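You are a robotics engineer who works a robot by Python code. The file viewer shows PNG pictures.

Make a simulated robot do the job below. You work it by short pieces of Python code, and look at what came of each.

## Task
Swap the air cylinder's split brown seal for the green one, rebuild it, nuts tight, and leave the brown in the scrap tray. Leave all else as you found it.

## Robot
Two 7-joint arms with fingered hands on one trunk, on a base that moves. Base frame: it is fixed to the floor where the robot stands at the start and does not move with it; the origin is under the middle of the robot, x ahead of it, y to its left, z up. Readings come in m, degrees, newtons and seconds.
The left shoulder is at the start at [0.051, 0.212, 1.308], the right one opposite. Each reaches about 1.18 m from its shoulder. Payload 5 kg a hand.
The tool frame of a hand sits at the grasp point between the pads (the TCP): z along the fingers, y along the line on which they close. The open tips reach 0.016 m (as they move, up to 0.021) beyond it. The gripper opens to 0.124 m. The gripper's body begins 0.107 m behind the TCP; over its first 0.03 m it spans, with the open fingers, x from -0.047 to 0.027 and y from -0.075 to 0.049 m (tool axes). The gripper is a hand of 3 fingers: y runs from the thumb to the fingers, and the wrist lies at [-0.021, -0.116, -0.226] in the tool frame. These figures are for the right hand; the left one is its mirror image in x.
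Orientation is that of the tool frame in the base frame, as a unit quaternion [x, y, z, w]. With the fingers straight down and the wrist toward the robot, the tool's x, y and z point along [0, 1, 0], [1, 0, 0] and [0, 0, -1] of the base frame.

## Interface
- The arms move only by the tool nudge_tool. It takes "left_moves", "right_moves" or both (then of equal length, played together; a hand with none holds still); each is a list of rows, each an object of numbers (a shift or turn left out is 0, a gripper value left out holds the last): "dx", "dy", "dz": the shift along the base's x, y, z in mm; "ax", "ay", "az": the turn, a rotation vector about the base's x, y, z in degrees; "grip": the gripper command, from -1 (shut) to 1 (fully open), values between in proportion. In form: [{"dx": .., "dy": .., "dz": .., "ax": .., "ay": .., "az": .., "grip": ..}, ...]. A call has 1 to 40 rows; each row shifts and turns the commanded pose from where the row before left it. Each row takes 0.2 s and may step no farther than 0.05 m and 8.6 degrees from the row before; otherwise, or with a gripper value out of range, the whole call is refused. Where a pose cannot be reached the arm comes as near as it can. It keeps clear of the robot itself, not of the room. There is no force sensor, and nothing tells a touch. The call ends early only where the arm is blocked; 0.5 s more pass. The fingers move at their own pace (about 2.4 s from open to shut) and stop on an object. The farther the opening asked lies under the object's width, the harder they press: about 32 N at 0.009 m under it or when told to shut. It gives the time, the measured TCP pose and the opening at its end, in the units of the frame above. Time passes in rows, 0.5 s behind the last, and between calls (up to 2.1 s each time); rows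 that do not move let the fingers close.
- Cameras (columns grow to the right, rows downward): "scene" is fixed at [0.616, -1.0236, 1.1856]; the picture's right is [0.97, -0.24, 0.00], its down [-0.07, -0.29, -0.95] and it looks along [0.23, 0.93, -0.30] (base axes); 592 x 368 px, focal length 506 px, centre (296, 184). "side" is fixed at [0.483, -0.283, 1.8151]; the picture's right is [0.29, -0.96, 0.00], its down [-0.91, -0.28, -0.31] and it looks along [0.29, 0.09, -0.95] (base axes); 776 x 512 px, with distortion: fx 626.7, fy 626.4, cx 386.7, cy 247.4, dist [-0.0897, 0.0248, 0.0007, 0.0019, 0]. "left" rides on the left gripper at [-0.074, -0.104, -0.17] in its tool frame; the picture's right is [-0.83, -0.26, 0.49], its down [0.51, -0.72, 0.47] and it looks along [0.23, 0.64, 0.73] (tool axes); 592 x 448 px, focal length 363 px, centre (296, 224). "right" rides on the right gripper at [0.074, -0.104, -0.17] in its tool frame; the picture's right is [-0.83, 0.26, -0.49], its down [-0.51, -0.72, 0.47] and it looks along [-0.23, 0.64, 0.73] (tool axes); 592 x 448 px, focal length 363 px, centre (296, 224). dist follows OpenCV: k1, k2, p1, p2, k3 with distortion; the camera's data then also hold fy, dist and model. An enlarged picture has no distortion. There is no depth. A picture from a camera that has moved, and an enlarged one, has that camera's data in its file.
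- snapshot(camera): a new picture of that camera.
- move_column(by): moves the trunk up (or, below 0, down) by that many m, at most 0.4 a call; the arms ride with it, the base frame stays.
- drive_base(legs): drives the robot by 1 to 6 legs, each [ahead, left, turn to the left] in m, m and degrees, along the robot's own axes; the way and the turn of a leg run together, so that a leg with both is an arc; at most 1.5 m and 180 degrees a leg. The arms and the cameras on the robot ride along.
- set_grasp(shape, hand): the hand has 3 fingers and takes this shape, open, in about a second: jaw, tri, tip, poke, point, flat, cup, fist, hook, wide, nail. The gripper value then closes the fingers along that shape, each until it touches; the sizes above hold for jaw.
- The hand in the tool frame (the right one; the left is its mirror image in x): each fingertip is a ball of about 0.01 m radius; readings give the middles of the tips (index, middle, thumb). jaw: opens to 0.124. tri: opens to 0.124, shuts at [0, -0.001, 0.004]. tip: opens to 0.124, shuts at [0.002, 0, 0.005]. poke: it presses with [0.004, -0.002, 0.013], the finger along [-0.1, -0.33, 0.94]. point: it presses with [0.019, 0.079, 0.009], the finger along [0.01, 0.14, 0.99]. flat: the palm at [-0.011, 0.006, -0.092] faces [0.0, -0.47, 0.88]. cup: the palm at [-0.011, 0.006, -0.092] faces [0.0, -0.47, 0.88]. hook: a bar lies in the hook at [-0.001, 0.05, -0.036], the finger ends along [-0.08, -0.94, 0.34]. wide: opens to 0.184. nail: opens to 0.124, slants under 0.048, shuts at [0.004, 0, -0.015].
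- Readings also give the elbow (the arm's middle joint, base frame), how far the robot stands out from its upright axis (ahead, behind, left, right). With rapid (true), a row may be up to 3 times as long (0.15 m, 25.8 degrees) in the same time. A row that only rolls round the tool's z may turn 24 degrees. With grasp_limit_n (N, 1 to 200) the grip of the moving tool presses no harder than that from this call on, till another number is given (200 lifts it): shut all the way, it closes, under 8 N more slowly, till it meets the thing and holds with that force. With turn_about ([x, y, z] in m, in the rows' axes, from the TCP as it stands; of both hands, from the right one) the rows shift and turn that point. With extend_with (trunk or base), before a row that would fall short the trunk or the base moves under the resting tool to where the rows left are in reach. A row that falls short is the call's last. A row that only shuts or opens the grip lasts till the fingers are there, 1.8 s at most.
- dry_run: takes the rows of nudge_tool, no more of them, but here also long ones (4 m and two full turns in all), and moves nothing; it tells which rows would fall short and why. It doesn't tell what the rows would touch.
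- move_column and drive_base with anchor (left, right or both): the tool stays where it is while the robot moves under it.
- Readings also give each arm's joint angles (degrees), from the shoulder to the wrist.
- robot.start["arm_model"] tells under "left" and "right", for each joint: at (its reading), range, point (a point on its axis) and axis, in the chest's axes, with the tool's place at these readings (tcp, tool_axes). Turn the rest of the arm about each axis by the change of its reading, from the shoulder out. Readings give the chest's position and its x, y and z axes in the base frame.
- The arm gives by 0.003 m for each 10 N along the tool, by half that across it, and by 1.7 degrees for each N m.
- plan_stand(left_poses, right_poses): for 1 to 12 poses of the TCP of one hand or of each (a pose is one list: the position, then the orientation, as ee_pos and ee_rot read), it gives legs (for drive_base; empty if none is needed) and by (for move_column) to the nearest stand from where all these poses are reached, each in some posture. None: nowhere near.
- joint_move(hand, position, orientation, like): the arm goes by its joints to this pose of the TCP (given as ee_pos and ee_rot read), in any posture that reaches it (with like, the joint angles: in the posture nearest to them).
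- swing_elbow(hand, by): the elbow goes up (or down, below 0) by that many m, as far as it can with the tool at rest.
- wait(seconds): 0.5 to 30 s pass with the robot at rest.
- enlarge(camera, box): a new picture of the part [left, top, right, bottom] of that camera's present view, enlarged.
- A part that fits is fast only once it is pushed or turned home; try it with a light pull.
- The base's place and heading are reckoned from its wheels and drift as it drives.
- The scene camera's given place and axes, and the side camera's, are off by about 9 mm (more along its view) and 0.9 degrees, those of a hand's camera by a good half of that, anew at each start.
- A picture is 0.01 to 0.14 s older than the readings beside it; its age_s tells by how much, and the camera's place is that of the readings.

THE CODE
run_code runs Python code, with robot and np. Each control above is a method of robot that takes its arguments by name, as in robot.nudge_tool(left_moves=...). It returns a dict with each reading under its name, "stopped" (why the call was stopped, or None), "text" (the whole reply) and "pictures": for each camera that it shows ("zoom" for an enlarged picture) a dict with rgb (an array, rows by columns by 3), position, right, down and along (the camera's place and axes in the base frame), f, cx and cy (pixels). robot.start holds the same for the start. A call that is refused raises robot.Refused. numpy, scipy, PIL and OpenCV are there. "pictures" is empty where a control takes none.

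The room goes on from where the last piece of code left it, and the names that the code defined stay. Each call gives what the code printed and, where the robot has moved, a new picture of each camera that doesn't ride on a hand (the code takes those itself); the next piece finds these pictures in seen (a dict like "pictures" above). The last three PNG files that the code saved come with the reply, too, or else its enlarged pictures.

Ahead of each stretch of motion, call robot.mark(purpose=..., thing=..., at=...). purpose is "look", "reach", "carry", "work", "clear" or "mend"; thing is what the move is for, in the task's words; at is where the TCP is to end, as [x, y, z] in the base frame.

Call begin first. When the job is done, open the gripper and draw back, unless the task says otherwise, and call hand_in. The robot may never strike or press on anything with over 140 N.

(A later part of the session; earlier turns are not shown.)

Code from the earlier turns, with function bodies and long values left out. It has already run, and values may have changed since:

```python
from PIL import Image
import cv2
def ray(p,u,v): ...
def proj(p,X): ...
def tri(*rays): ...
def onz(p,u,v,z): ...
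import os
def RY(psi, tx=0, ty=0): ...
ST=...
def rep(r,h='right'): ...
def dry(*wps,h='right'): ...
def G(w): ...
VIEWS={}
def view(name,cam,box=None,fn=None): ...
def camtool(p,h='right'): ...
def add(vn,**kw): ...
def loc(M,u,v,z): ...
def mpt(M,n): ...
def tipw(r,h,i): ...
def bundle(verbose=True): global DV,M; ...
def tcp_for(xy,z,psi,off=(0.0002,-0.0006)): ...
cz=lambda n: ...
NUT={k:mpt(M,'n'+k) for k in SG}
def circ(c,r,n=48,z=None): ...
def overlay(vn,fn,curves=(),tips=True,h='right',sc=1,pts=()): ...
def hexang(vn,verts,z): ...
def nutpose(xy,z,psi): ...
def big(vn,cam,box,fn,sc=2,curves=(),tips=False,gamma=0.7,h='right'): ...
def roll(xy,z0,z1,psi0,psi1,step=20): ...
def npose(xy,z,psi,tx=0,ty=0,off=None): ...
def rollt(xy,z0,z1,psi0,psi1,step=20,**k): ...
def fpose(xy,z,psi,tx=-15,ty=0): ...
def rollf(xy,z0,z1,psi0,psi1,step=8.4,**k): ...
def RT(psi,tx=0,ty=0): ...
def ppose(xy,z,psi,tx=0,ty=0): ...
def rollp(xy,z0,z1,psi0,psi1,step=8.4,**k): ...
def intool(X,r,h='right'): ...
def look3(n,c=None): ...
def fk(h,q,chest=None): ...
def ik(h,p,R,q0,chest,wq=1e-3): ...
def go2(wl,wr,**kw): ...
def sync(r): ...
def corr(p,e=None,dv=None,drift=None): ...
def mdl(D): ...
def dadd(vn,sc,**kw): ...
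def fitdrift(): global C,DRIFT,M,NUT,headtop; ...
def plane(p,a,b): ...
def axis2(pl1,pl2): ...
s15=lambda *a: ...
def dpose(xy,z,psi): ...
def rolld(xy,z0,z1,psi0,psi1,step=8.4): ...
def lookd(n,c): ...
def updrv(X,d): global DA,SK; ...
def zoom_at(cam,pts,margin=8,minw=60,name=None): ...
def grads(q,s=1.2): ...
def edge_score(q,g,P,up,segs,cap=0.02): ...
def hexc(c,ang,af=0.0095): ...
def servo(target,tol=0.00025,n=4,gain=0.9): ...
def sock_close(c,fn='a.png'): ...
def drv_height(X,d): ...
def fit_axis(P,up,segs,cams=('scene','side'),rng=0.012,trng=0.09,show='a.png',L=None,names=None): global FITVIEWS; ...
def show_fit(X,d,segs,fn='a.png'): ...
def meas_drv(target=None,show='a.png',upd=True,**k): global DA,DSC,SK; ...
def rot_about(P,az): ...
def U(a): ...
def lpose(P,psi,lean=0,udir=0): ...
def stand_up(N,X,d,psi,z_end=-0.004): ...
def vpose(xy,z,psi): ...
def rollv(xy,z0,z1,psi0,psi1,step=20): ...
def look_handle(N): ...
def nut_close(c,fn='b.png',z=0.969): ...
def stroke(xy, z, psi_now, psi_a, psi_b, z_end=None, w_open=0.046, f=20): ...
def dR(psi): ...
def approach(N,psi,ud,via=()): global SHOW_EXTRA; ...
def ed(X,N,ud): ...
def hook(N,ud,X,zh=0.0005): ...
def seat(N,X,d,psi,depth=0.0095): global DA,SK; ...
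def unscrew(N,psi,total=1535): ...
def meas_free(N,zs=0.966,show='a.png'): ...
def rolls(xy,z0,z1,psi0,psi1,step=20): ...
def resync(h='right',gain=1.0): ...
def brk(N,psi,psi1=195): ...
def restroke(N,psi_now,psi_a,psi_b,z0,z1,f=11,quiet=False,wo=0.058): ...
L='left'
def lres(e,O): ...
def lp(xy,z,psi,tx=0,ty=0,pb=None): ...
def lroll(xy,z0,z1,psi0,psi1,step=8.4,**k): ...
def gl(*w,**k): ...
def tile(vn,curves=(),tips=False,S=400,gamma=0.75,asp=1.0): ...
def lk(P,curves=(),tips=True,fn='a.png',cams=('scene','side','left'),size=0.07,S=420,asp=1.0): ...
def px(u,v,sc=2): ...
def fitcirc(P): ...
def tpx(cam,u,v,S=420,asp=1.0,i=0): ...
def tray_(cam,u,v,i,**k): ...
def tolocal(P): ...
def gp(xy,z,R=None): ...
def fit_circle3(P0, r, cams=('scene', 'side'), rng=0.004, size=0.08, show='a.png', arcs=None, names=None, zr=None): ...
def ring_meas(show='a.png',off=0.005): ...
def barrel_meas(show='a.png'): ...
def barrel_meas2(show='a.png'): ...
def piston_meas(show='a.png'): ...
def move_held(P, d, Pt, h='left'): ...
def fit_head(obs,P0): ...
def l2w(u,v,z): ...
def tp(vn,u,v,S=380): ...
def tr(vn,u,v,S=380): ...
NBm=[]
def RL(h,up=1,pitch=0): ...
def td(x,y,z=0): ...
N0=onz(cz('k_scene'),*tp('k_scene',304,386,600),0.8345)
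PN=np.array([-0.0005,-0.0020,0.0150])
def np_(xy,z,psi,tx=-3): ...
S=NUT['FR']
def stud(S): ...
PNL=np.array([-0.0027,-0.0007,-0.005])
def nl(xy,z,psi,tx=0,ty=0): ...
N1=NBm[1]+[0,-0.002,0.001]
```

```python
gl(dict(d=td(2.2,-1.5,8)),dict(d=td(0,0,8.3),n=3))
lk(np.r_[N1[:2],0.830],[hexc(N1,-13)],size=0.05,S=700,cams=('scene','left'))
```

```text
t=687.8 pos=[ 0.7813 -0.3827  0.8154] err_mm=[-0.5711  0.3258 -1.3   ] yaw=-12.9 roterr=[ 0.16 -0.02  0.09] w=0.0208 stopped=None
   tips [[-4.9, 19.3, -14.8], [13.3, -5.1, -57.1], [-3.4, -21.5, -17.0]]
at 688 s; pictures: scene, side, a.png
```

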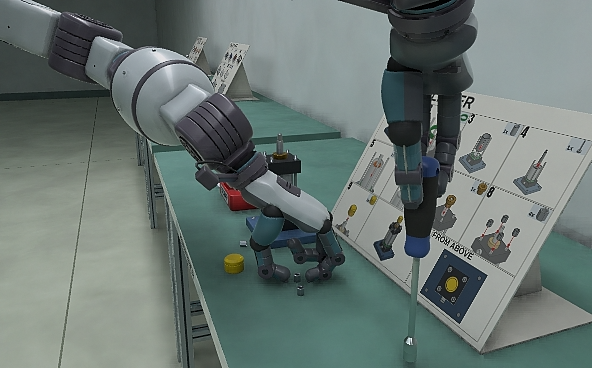

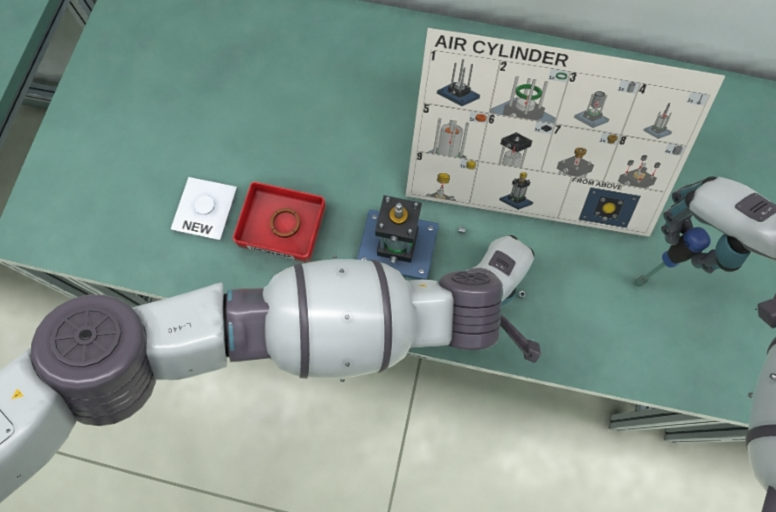

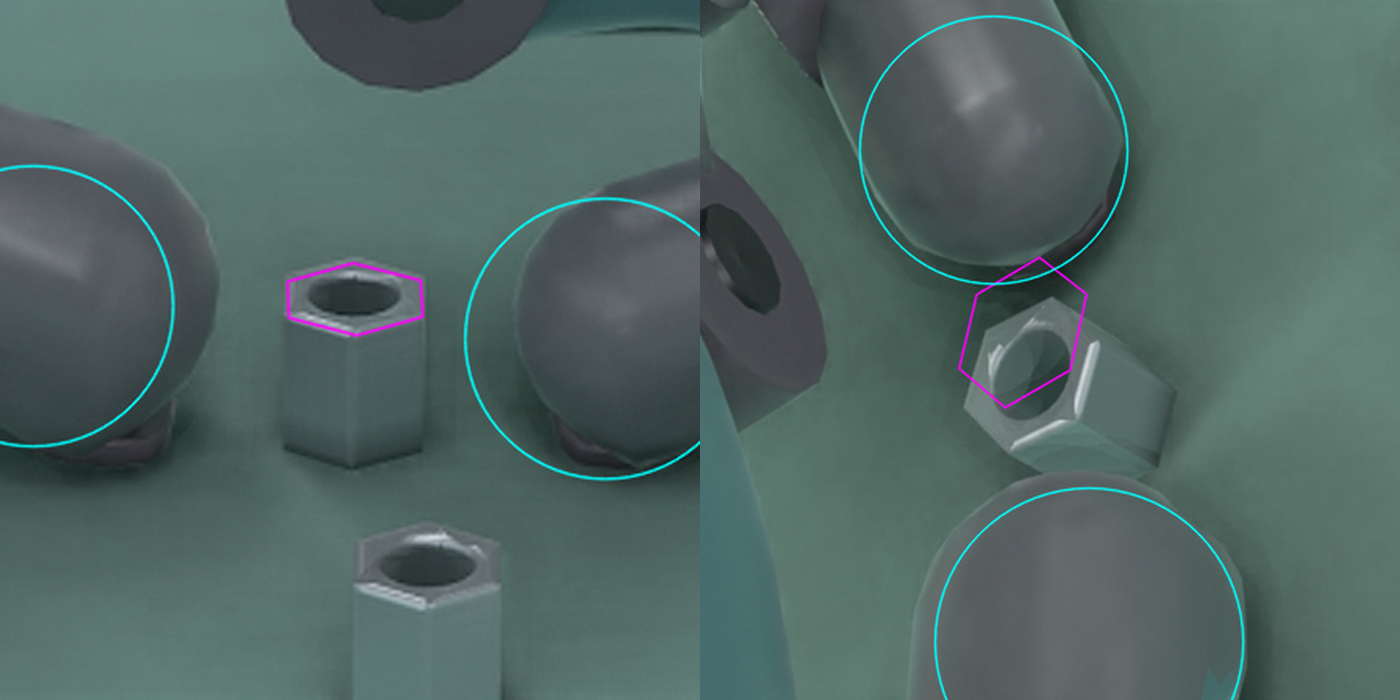

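```python
robot.mark(purpose='carry',thing='nut',at=[float(NUT['BL'][0]),float(NUT['BL'][1]),0.965])
gl(dict(g=-1),grasp_limit_n=5)
lk(np.r_[N1[:2],0.830],[],size=0.04,S=600,cams=('scene','left'),tips=False,fn='b.png')
gl(dict(d=[0,0,0.008]))
lk(np.r_[N1[:2],0.836],[],size=0.04,S=600,cams=('scene','left'),tips=False)
Image.fromarray(np.vstack([np.asarray(Image.open(f)) for f in('b.png','a.png')])).save('a.png'); os.remove('b.png')
```

```text
t=689.3 pos=[ 0.7814 -0.3825  0.8156] err_mm=[-0.4711  0.5258 -1.1   ] yaw=-12.9 roterr=[ 0.16 -0.02  0.09] w=0.0054 stopped=None
   tips [[-6.4, 11.9, -13.8], [13.0, -5.0, -63.7], [-2.1, -14.6, -17.3]]
t=690.0 pos=[ 0.7819 -0.3823  0.8225] err_mm=[ 0.0289  0.7258 -2.2   ] yaw=-12.9 roterr=[ 0.23 -0.11  0.09] w=0.0053 stopped=None
   tips [[-5.3, 11.5, -13.5], [13.2, -3.1, -70.3], [-2.3, -14.9, -16.6]]
at 690 s; pictures: scene, side, a.png
```

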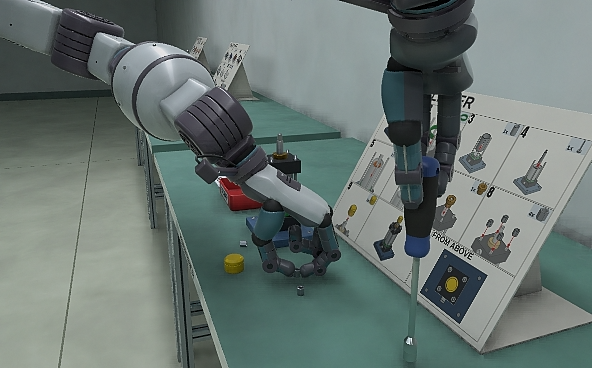

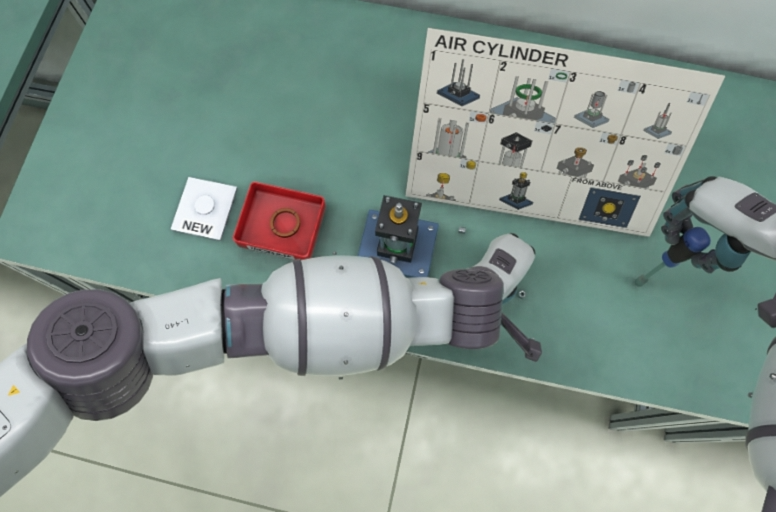

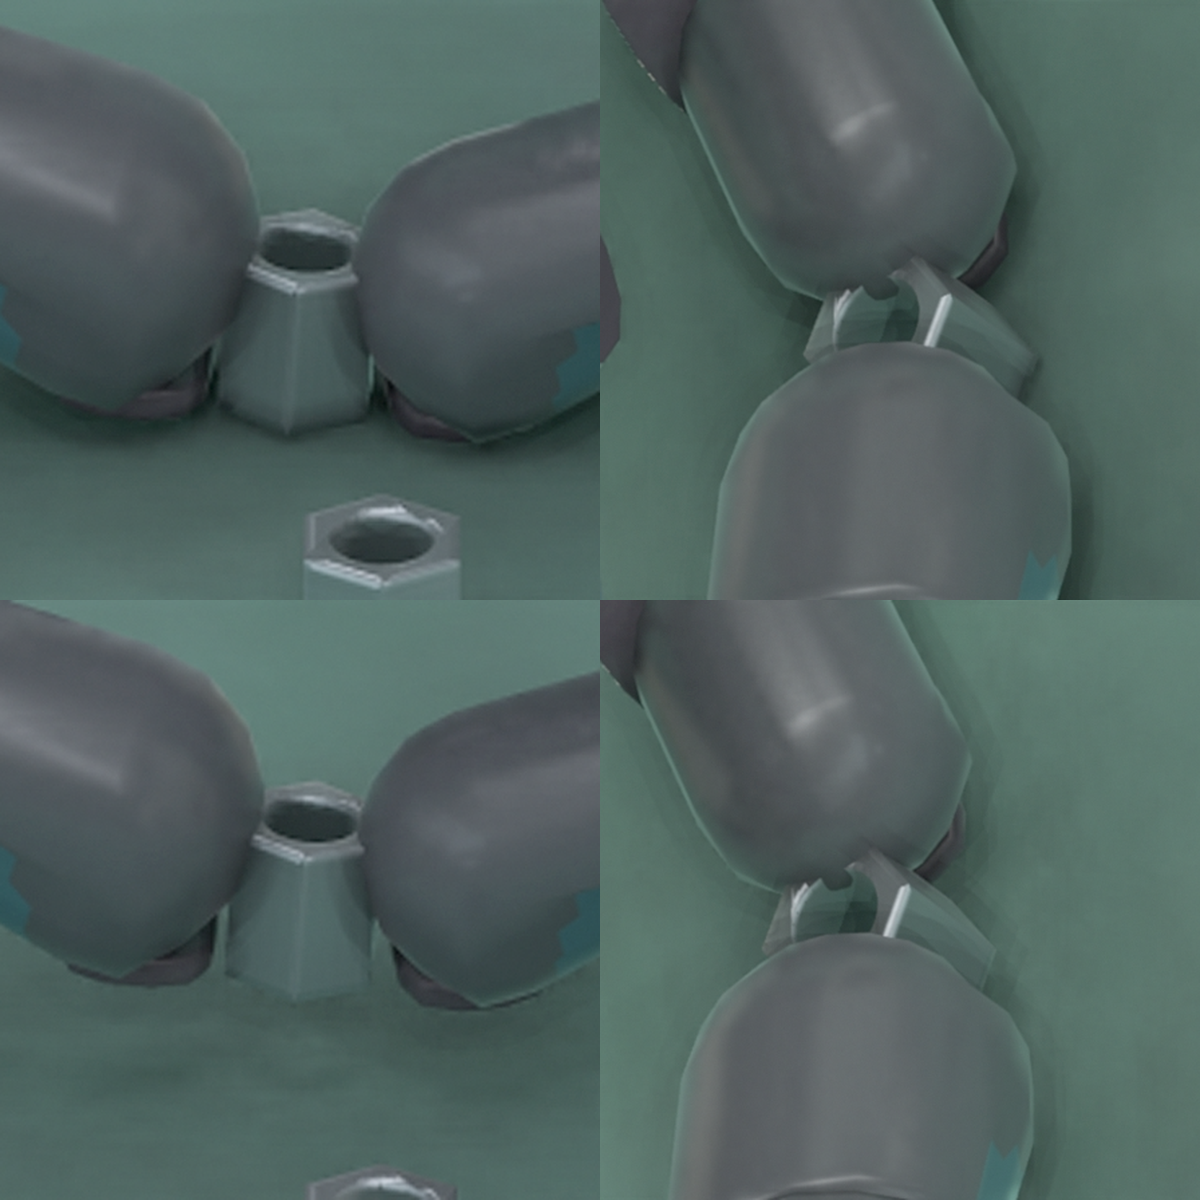

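```python
S=NUT['BR']
robot.mark(purpose='carry',thing='nut',at=[float(S[0]),float(S[1]),0.963])
PNL=np.array([-0.004,-0.0005,-0.006])
gl(dict(d=[0,0,0.008]),nl([0.787,-0.37],0.85,-10),nl([0.795,-0.345],0.865,-5))
P=ST[L]['p']+ST[L]['R'].apply(PNL)
lk(P+[0,0,0.005],[],size=0.04,S=600,cams=('scene','left'),tips=False)
```

```text
t=691.2 pos=[ 0.7961 -0.3411  0.8576] err_mm=[ 0.2533 -0.0412 -1.4   ] yaw=-5.1 roterr=[-0.15  0.33 -0.11] w=0.0053 stopped=None
   tips [[-5.3, 11.5, -13.5], [13.2, -3.1, -70.3], [-2.3, -14.9, -16.6]]
at 691 s; pictures: scene, side, a.png
```

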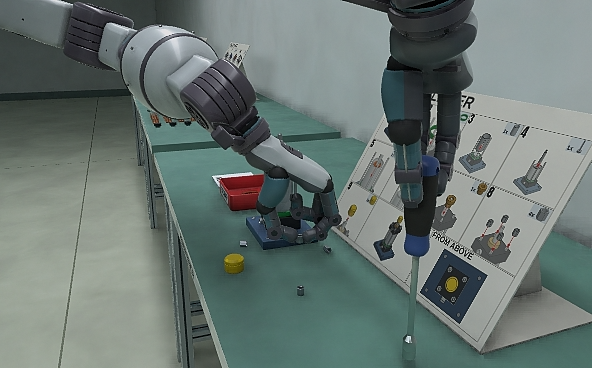

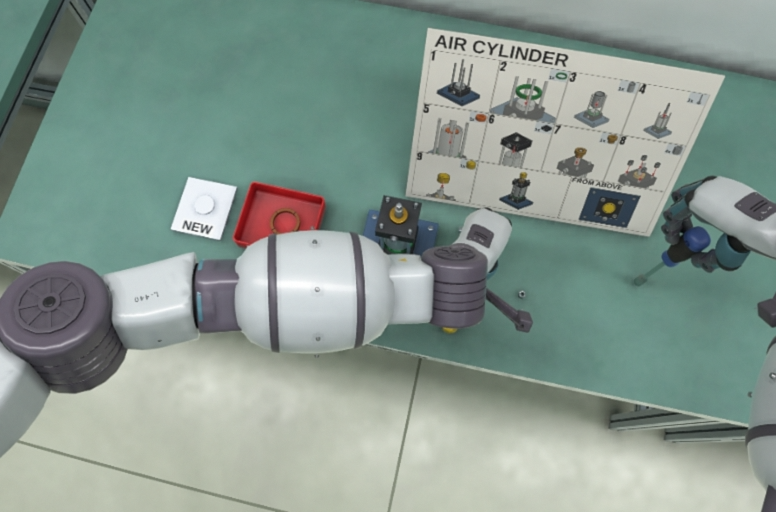

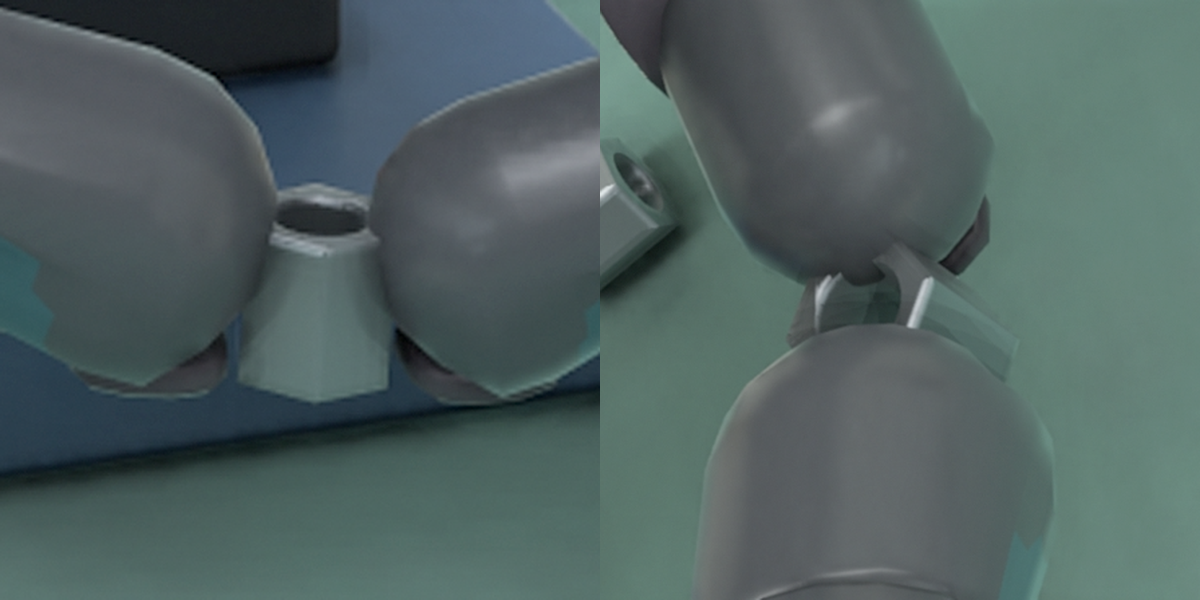

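```python
gl(nl([0.805,-0.315],0.925,2),nl([0.815,-0.28],0.985,10),nl([S[0],S[1]-0.015],0.987,15),dict(**nl(S,0.977,15),n=2))
lk(np.r_[S[:2],0.976],stud(S),size=0.05,S=700,cams=('scene','left'),tips=False)
```

```text
t=693.7 pos=[ 0.8187 -0.2219  0.969 ] err_mm=[-0.2746 -0.1631 -2.    ] yaw=15.0 roterr=[ 0.16  0.02 -0.05] w=0.0053 stopped=None
   tips [[-5.3, 11.5, -13.5], [13.2, -3.1, -70.3], [-2.3, -14.9, -16.6]]
at 694 s; pictures: scene, side, a.png
```

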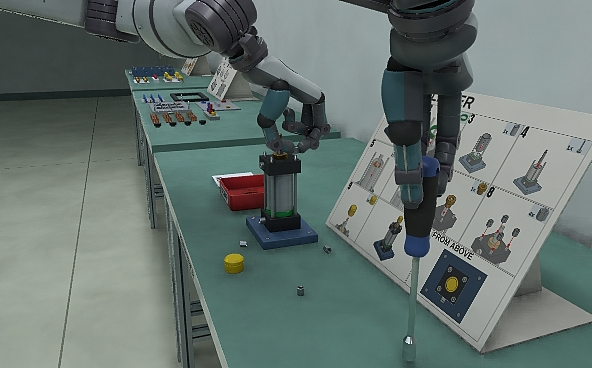

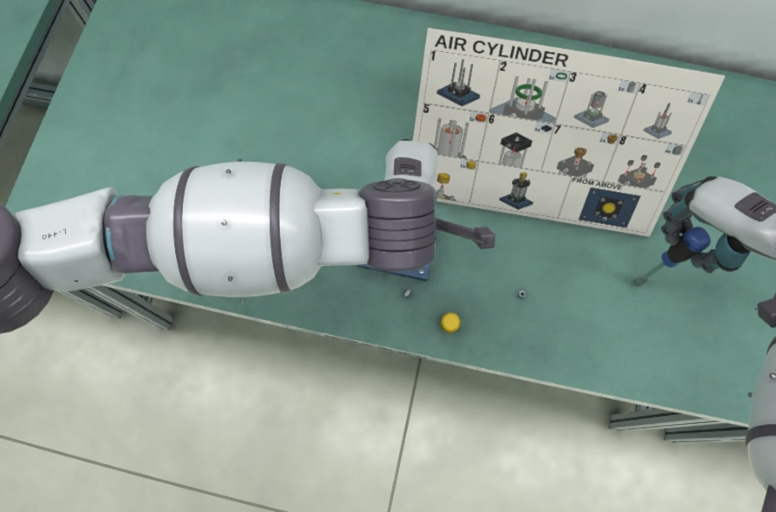

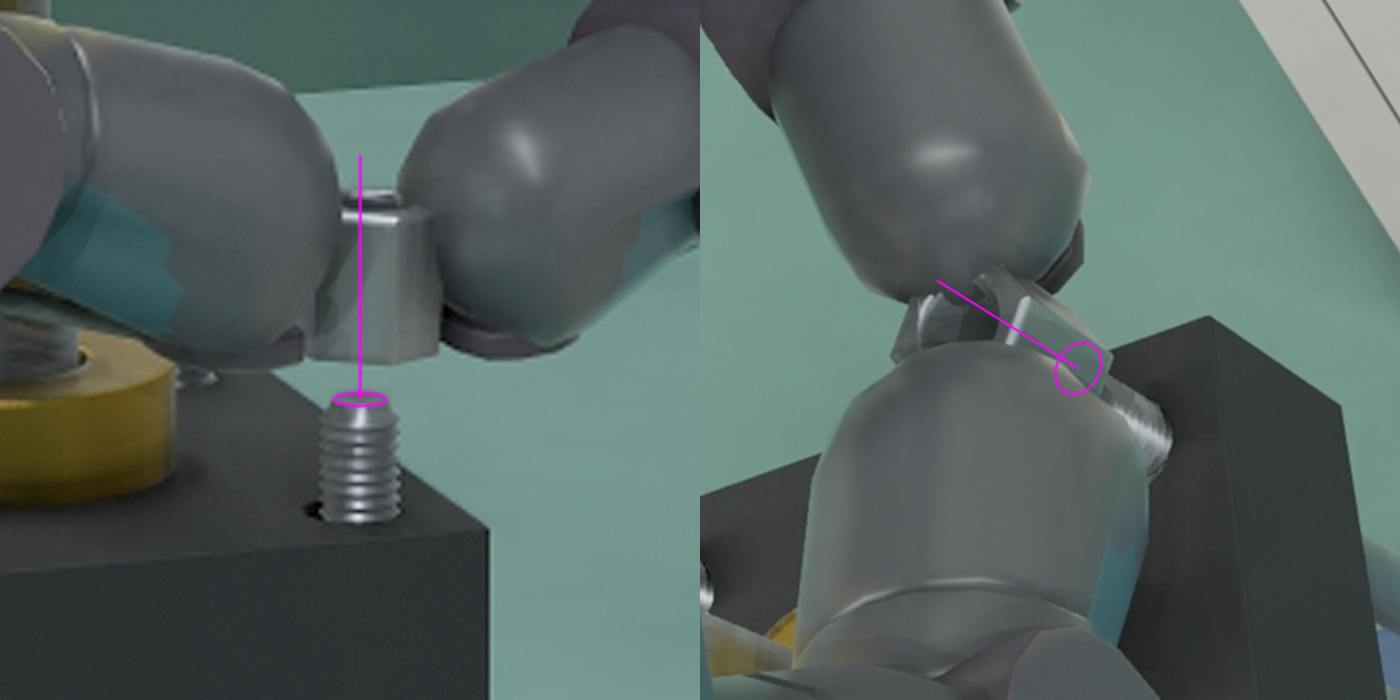

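```python
def lshift(refs,S=700):
    q=cz('k_left'); d=[np.array(tp('k_left',u,v,S))-proj(q,P)[0] for P,(u,v) in refs]; print('shifts',np.round(d,1)); return np.mean(d,0)
def lray(u,v,sh,S=700): return ray(cz('k_left'),*(np.array(tp('k_left',u,v,S))-sh))
q=cz('k_scene')
HC=l2w(0,0,0.9633)
cor=onz(q,*tp('k_scene',488,528,700),0.9633); print('corner by scene',tolocal(cor)*1000)
X=l2w(28.4,-28.3,0.9633); print(proj(q,X),tp('k_scene',488,528,700))
sh=lshift([(X,(1209,316)),(X-[0,0,0.0214],(1341,406))])
for nm,a,b in(('bottom',(1113,354),(403,364)),('top',(1030,291),(402,218))):
    V,e=tri(lray(*a,sh),tr('k_scene',*b,700)); c=V+ST[L]['R'].apply([0.00554,0,0]); print(nm,V,e,'centre-stud mm',(c-np.r_[S[:2],0.9718])*1000)
ql=cz('k_left'); ql=dict(ql,cx=ql['cx']+sh[0],cy=ql['cy']+sh[1])
im=np.ascontiguousarray(cv2.resize((255*(VIEWS['k_left']['rgb']/255.)**0.6).astype('uint8'),None,fx=2,fy=2,interpolation=cv2.INTER_CUBIC))
for cu in [circ(S,0.00285,z=0.9633),circ(S,0.00285,z=0.9705),circ(NUT['FR'],0.00285,z=0.9705),hexc(c,15,0.0096),hexc(c-[0,0,0.0105],15,0.0096)]:
    cv2.polylines(im,[np.round((proj(ql,cu)*2+0.5)*16).astype(np.int32)],False,(255,0,255),1,cv2.LINE_AA,4)
Image.fromarray(im).save('a.png')
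```

```text
corner by scene [ 28.2677 -28.2397 963.3   ]
[[369.3605 277.3659]] (368.31142857142856, 277.34)
shifts [[-1.4 22.2]
 [-0.  20.6]]
bottom [ 0.821  -0.2309  0.9754] [0.4, 0.4] centre-stud mm [0.082  0.2264 3.5869]
top [ 0.8213 -0.2309  0.9863] [0.1, 0.1] centre-stud mm [ 0.318   0.2069 14.5351]
at 694 s; pictures: a.png
```

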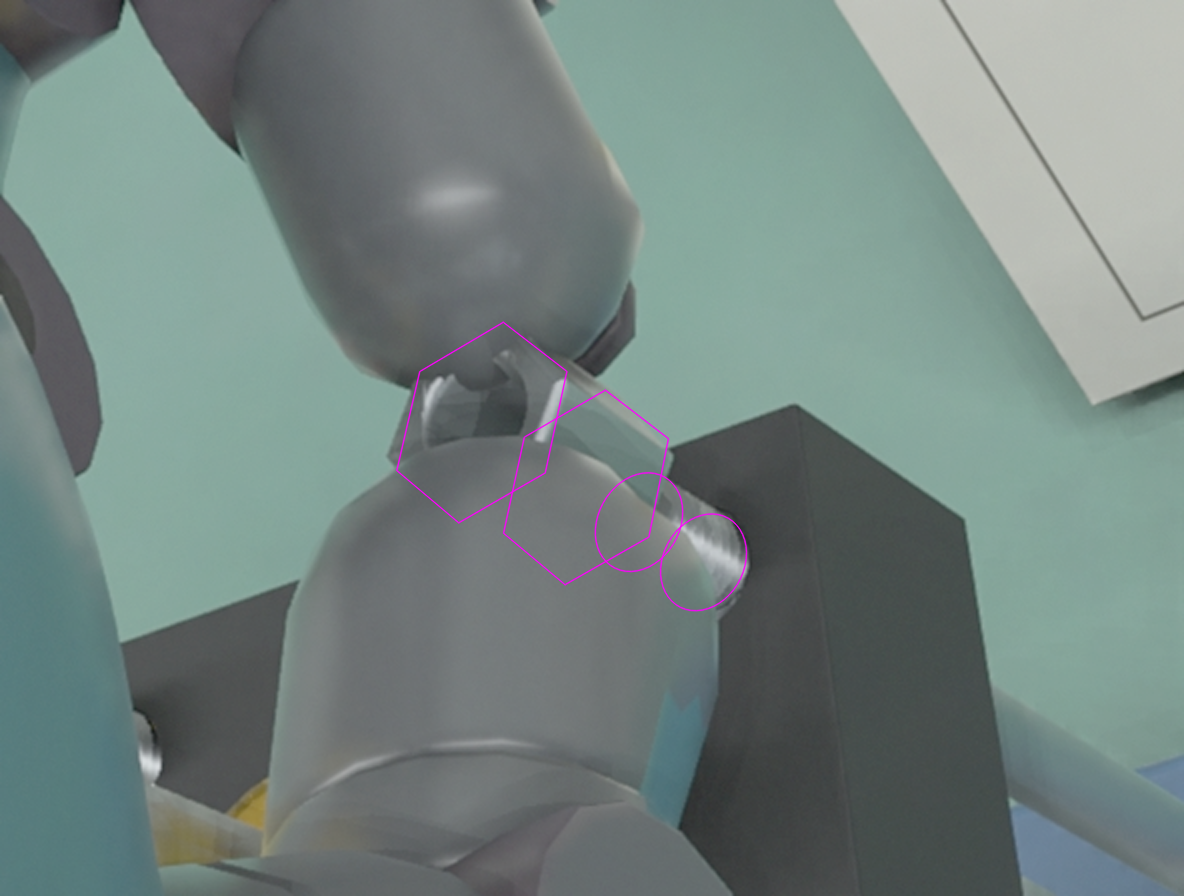

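```python
gl(dict(d=[-0.0001,-0.0001,-0.0085],n=4))
lk(np.r_[S[:2],0.973],stud(S),size=0.05,S=700,cams=('scene','left'),tips=False)
```

```text
t=694.8 pos=[ 0.8193 -0.222   0.9617] err_mm=[ 0.4254 -0.1631 -0.8   ] yaw=15.0 roterr=[ 0.25 -0.05 -0.05] w=0.0053 stopped=None
   tips [[-5.9, 11.6, -15.8], [13.2, -3.1, -70.3], [-2.3, -14.9, -16.6]]
at 695 s; pictures: scene, side, a.png
```

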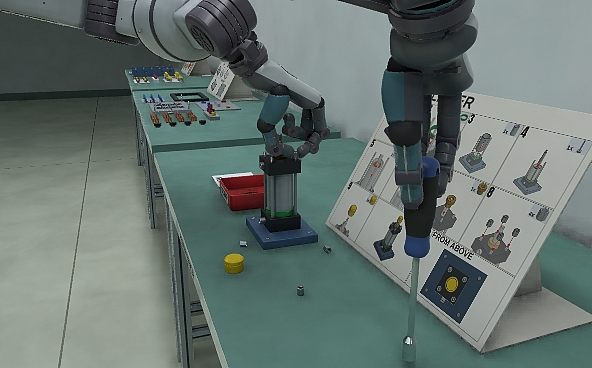

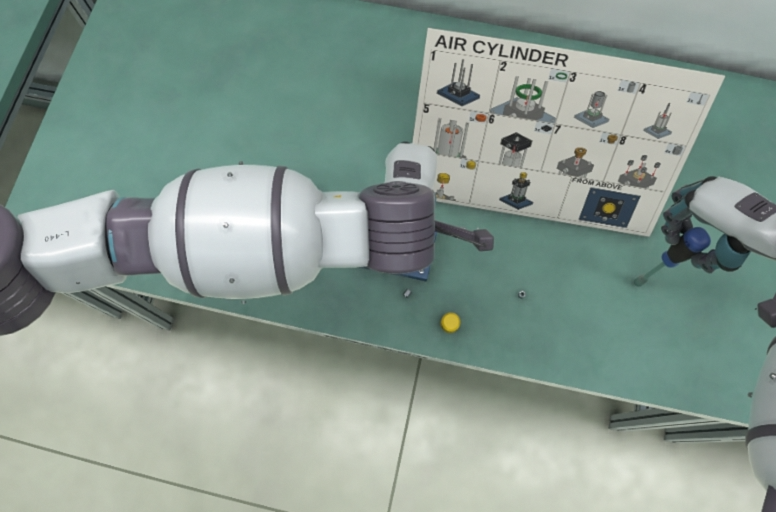

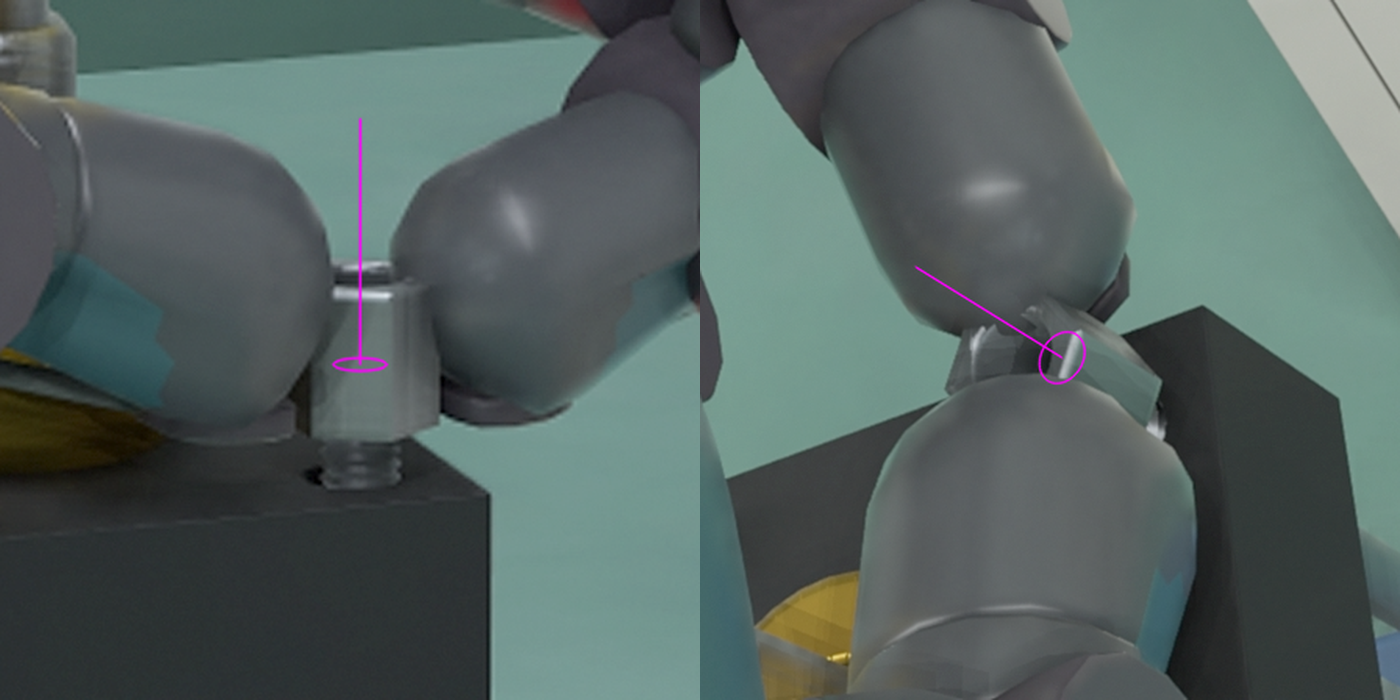

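```python
robot.mark(purpose='clear',thing='nut',at=[float(S[0]),float(S[1])-0.04,0.99])
gl(dict(g=G(0.021)),dict(d=[0,0,0.008]),dict(d=[0,0,0.014]),quiet=True)
N2=NBm[2]+[0,-0.002,0.001]
pg=np.array([0.78187,-0.38303,0.8167])+np.r_[(N2-N1)[:2],0]+RY(-13).apply([0,-0.0007,0])
robot.mark(purpose='reach',thing='nut',at=[float(x) for x in pg])
gl(nl([0.812,-0.29],0.99,8),nl([0.79,-0.385],0.90,-8),dict(p=pg+[0,0,0.03],R=RY(-12.5)),dict(p=pg+[0,0,0.008],n=2))
lk(np.r_[N2[:2],0.834],[hexc(N2,-13)],size=0.06,S=600,cams=('scene','left'),fn='b.png')
nut_close(NUT['BR'],'a.png',z=0.972)
```

```text
t=699.3 pos=[ 0.7751 -0.4231  0.8227] err_mm=[-1.3157 -1.6076 -2.    ] yaw=-12.3 roterr=[ 0.16 -0.02  0.16] w=0.0213 stopped=None
   tips [[-5.0, 20.6, -14.1], [13.4, -4.1, -56.5], [-3.6, -20.4, -16.8]]
at 699 s; pictures: scene, side, b.png, a.png
```

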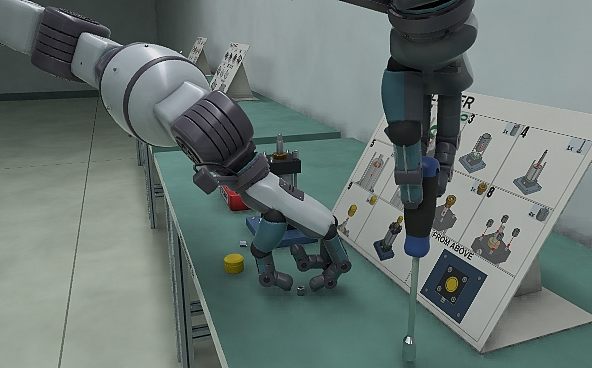

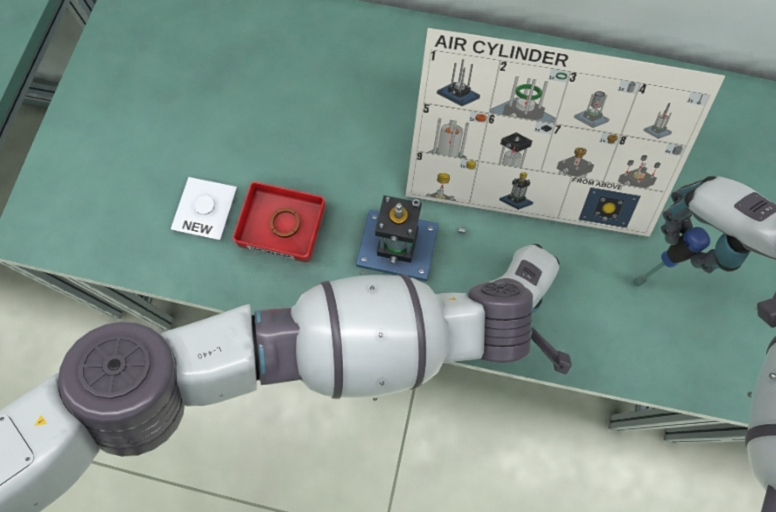

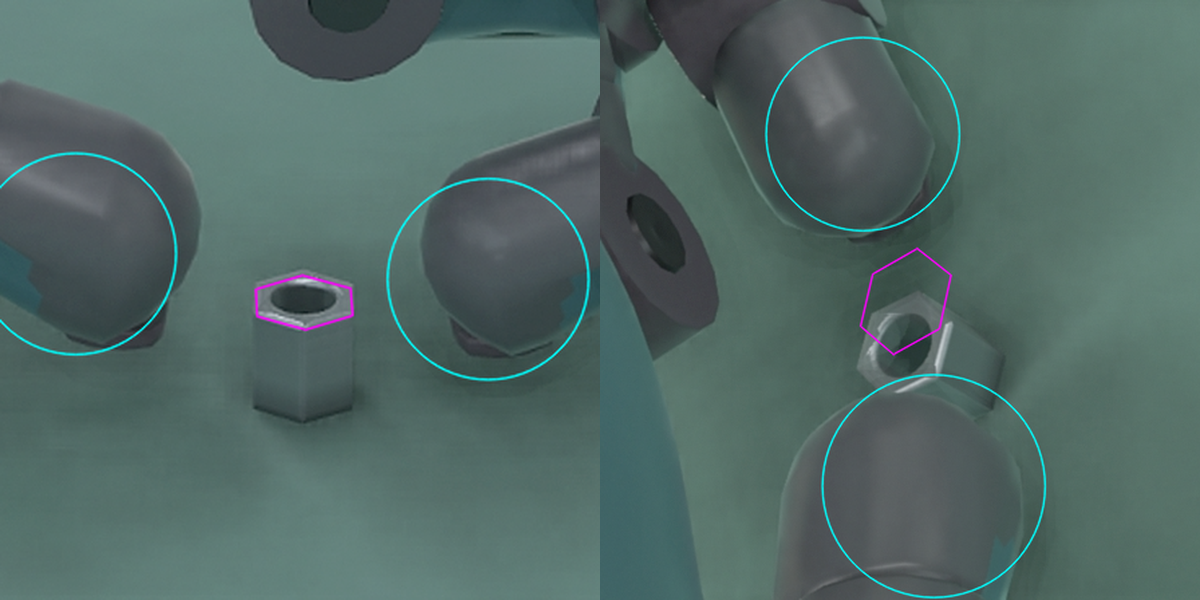

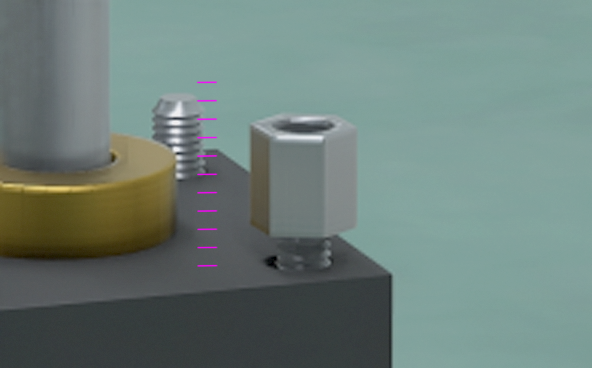

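```python
gl(dict(d=td(0,-0.4,8.0),n=3))
lk(np.r_[N2[:2],0.830],[],size=0.05,S=600,cams=('scene','left'),tips=False)
```

```text
t=700.2 pos=[ 0.776  -0.4223  0.8155] err_mm=[-0.0252 -0.8942 -1.2   ] yaw=-12.3 roterr=[ 0.07 -0.09  0.16] w=0.0215 stopped=None
   tips [[-5.0, 20.6, -14.1], [13.4, -4.1, -56.5], [-3.6, -20.4, -16.8]]
at 700 s; pictures: scene, side, a.png
```

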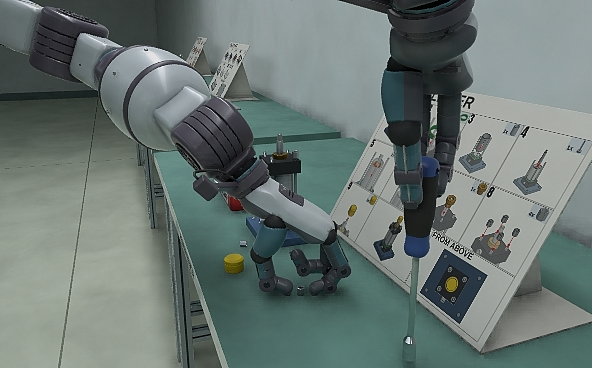

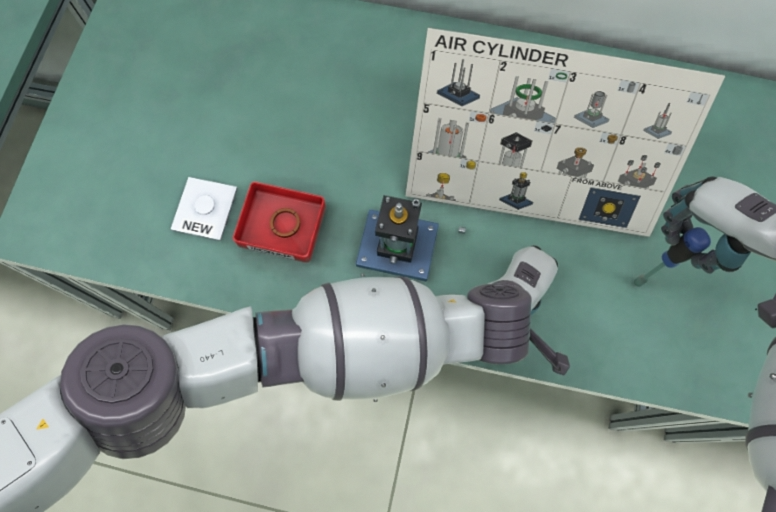

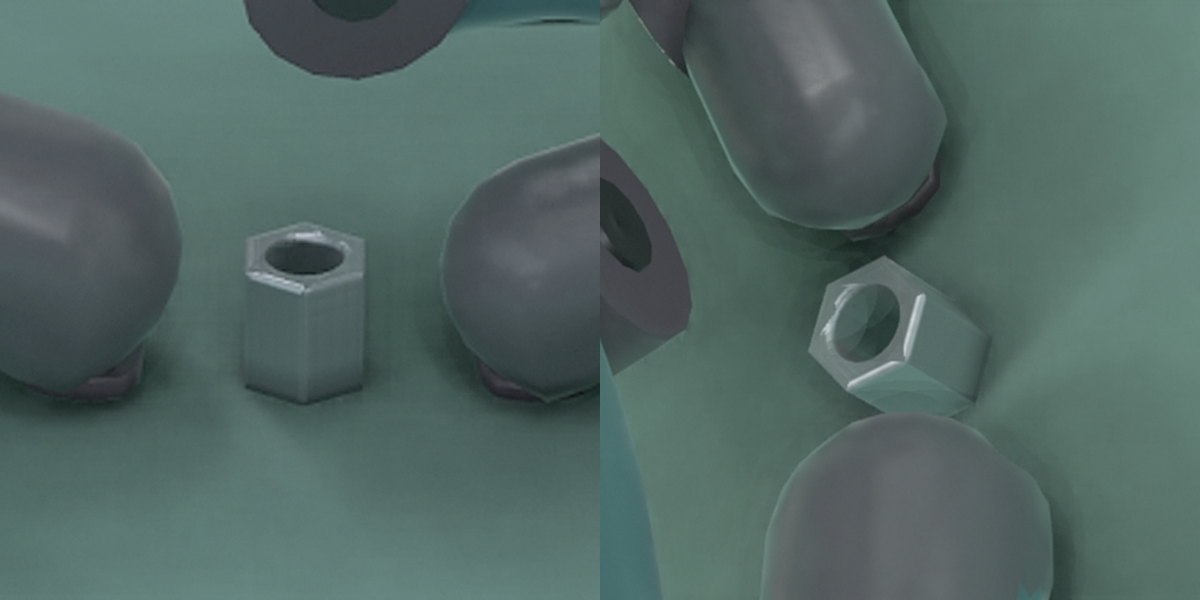

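```python
S=NUT['BL']
robot.mark(purpose='carry',thing='nut',at=[float(S[0]),float(S[1]),0.963])
gl(dict(g=-1),grasp_limit_n=5,quiet=True)
gl(dict(d=[0,0,0.016],n=2),nl([0.782,-0.41],0.86,-13))
P=ST[L]['p']+ST[L]['R'].apply(PNL)
lk(P+[0,0,0.005],[],size=0.04,S=600,cams=('scene','left'),tips=False)
```

```text
t=702.8 pos=[ 0.7837 -0.4063  0.8532] err_mm=[ 0.313 -0.085 -0.8  ] yaw=-12.7 roterr=[0.2  0.3  0.34] w=0.0061 stopped=None
   tips [[-5.7, 12.6, -14.9], [13.5, -3.7, -68.4], [-3.3, -15.6, -16.4]]
at 703 s; pictures: scene, side, a.png
```

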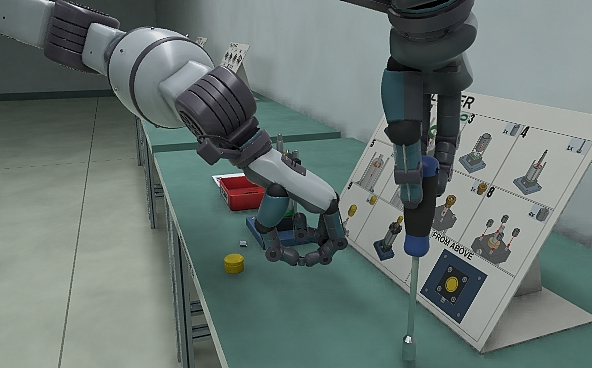

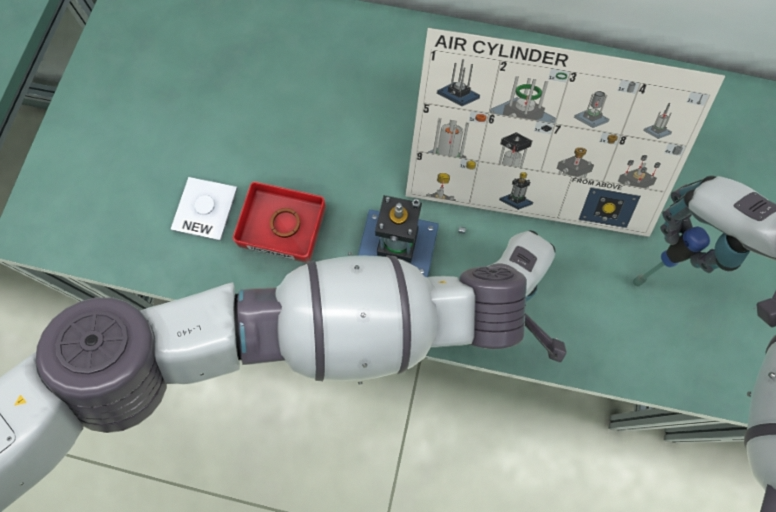

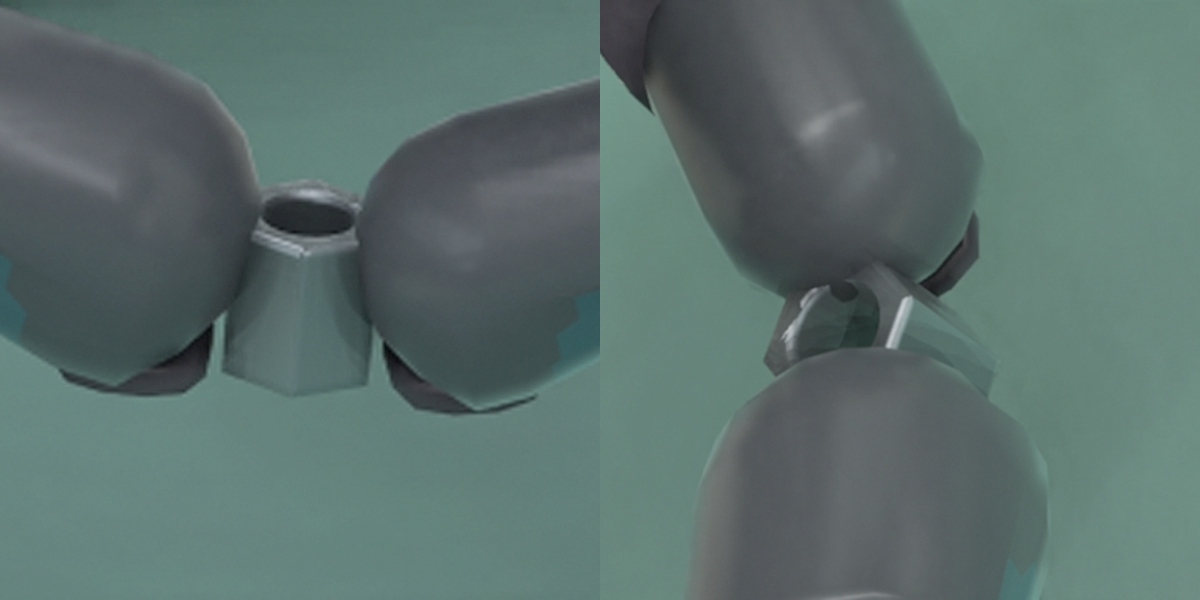

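```python
PNL=np.array([-0.004,-0.0008,-0.0064])
gl(nl([0.80,-0.325],0.99,-18,-1.5),nl([0.812,-0.26],1.024,-22,-3),nl([S[0],S[1]-0.01],1.022,-25,-3),nl(S,0.992,-25,-3),dict(**nl(S,0.977,-25,-3),n=2))
lk(np.r_[S[:2],0.976],stud(S),size=0.06,S=700,cams=('scene','left'),tips=False)
```

```text
t=705.9 pos=[ 0.8188 -0.1792  0.9682] err_mm=[ 0.2367  1.6849 -2.4506] yaw=-24.9 roterr=[0.1  0.07 0.09] w=0.0061 stopped=None
   tips [[-5.7, 12.6, -14.9], [13.5, -3.7, -68.4], [-3.3, -15.6, -16.4]]
at 706 s; pictures: scene, side, a.png
```

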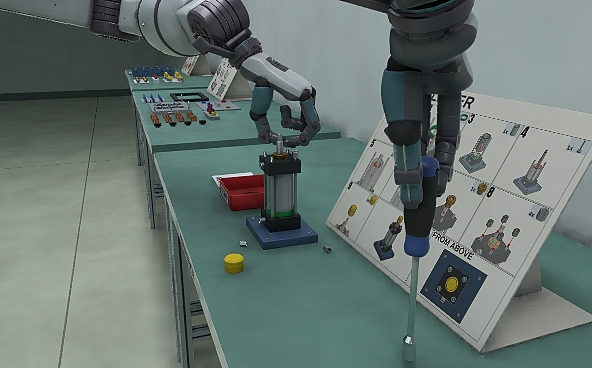

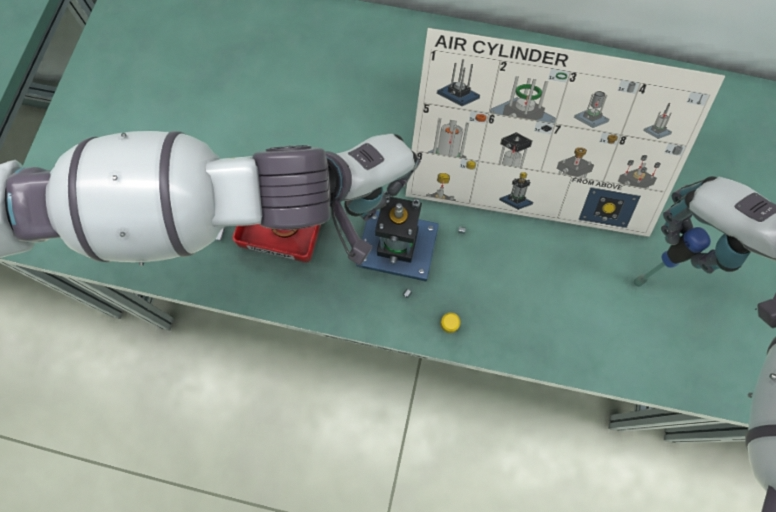

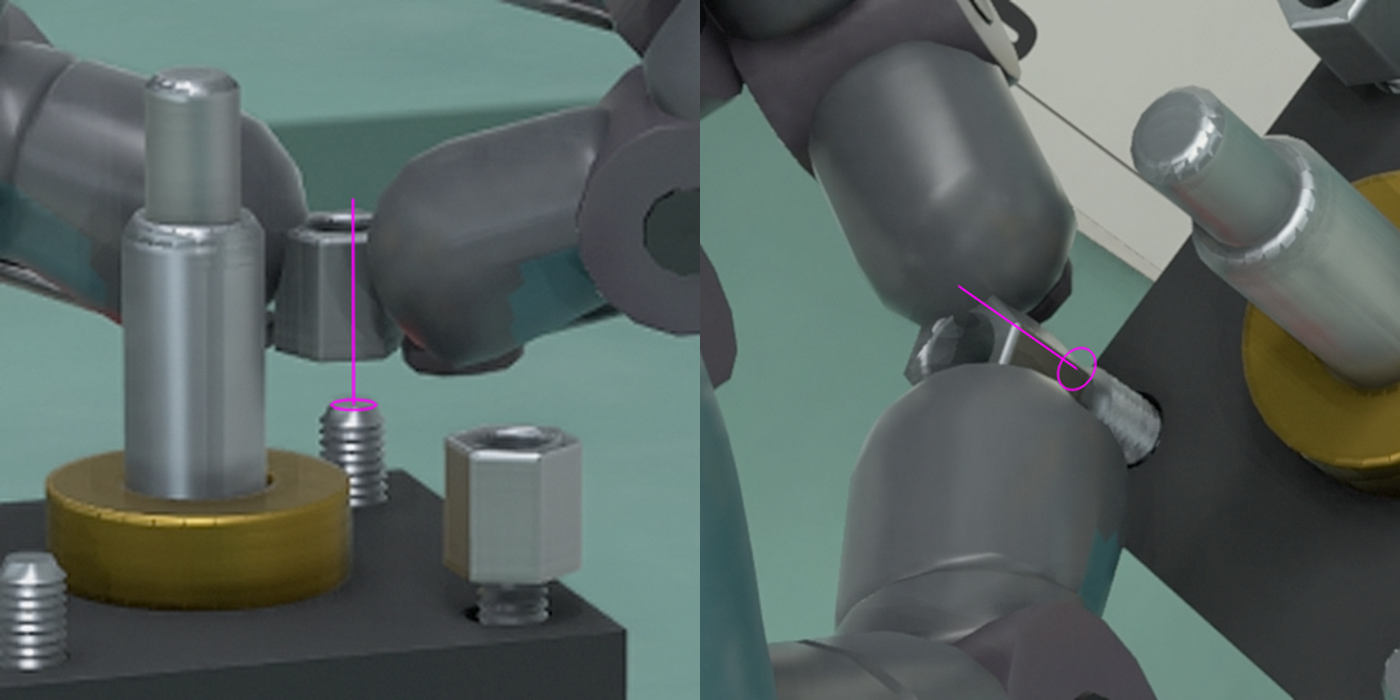

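```python
def lshow(sh,curves,fn='a.png',gamma=0.6):
    ql=cz('k_left'); ql=dict(ql,cx=ql['cx']+sh[0],cy=ql['cy']+sh[1])
    im=np.ascontiguousarray(cv2.resize((255*(VIEWS['k_left']['rgb']/255.)**gamma).astype('uint8'),None,fx=2.5,fy=2.5,interpolation=cv2.INTER_CUBIC))
    for cu in curves: cv2.polylines(im,[np.round((proj(ql,cu)*2.5+0.75)*16).astype(np.int32)],False,(255,0,255),1,cv2.LINE_AA,4)
    Image.fromarray(im).save(fn)
def headsq(z=0.9633): return np.array([l2w(a*28.5-0.15,b*28.5+0.2,z) for a,b in((1,1),(1,-1),(-1,-1),(-1,1),(1,1))])
sh=lshift([(np.r_[S[:2],0.9645],(1128,427))])
V,e=tri(lray(1018,323,sh),tr('k_scene',321,240,700)); c=V+RY(-25).apply([0.00554,0,0]); print(V,e,(c-np.r_[S[:2],0.9718])*1000)
lshow(sh,[circ(S,0.00285,z=0.9633),circ(S,0.00285,z=0.9705),hexc(c,-25,0.0096),hexc(c-[0,0,0.0105],-25,0.0096),headsq()])
```

```text
shifts [[ 5.4 18.1]]
[ 0.8129 -0.1862  0.9872] [0.4, 0.4] [-0.6459  2.8843 15.4358]
at 706 s; pictures: a.png
```

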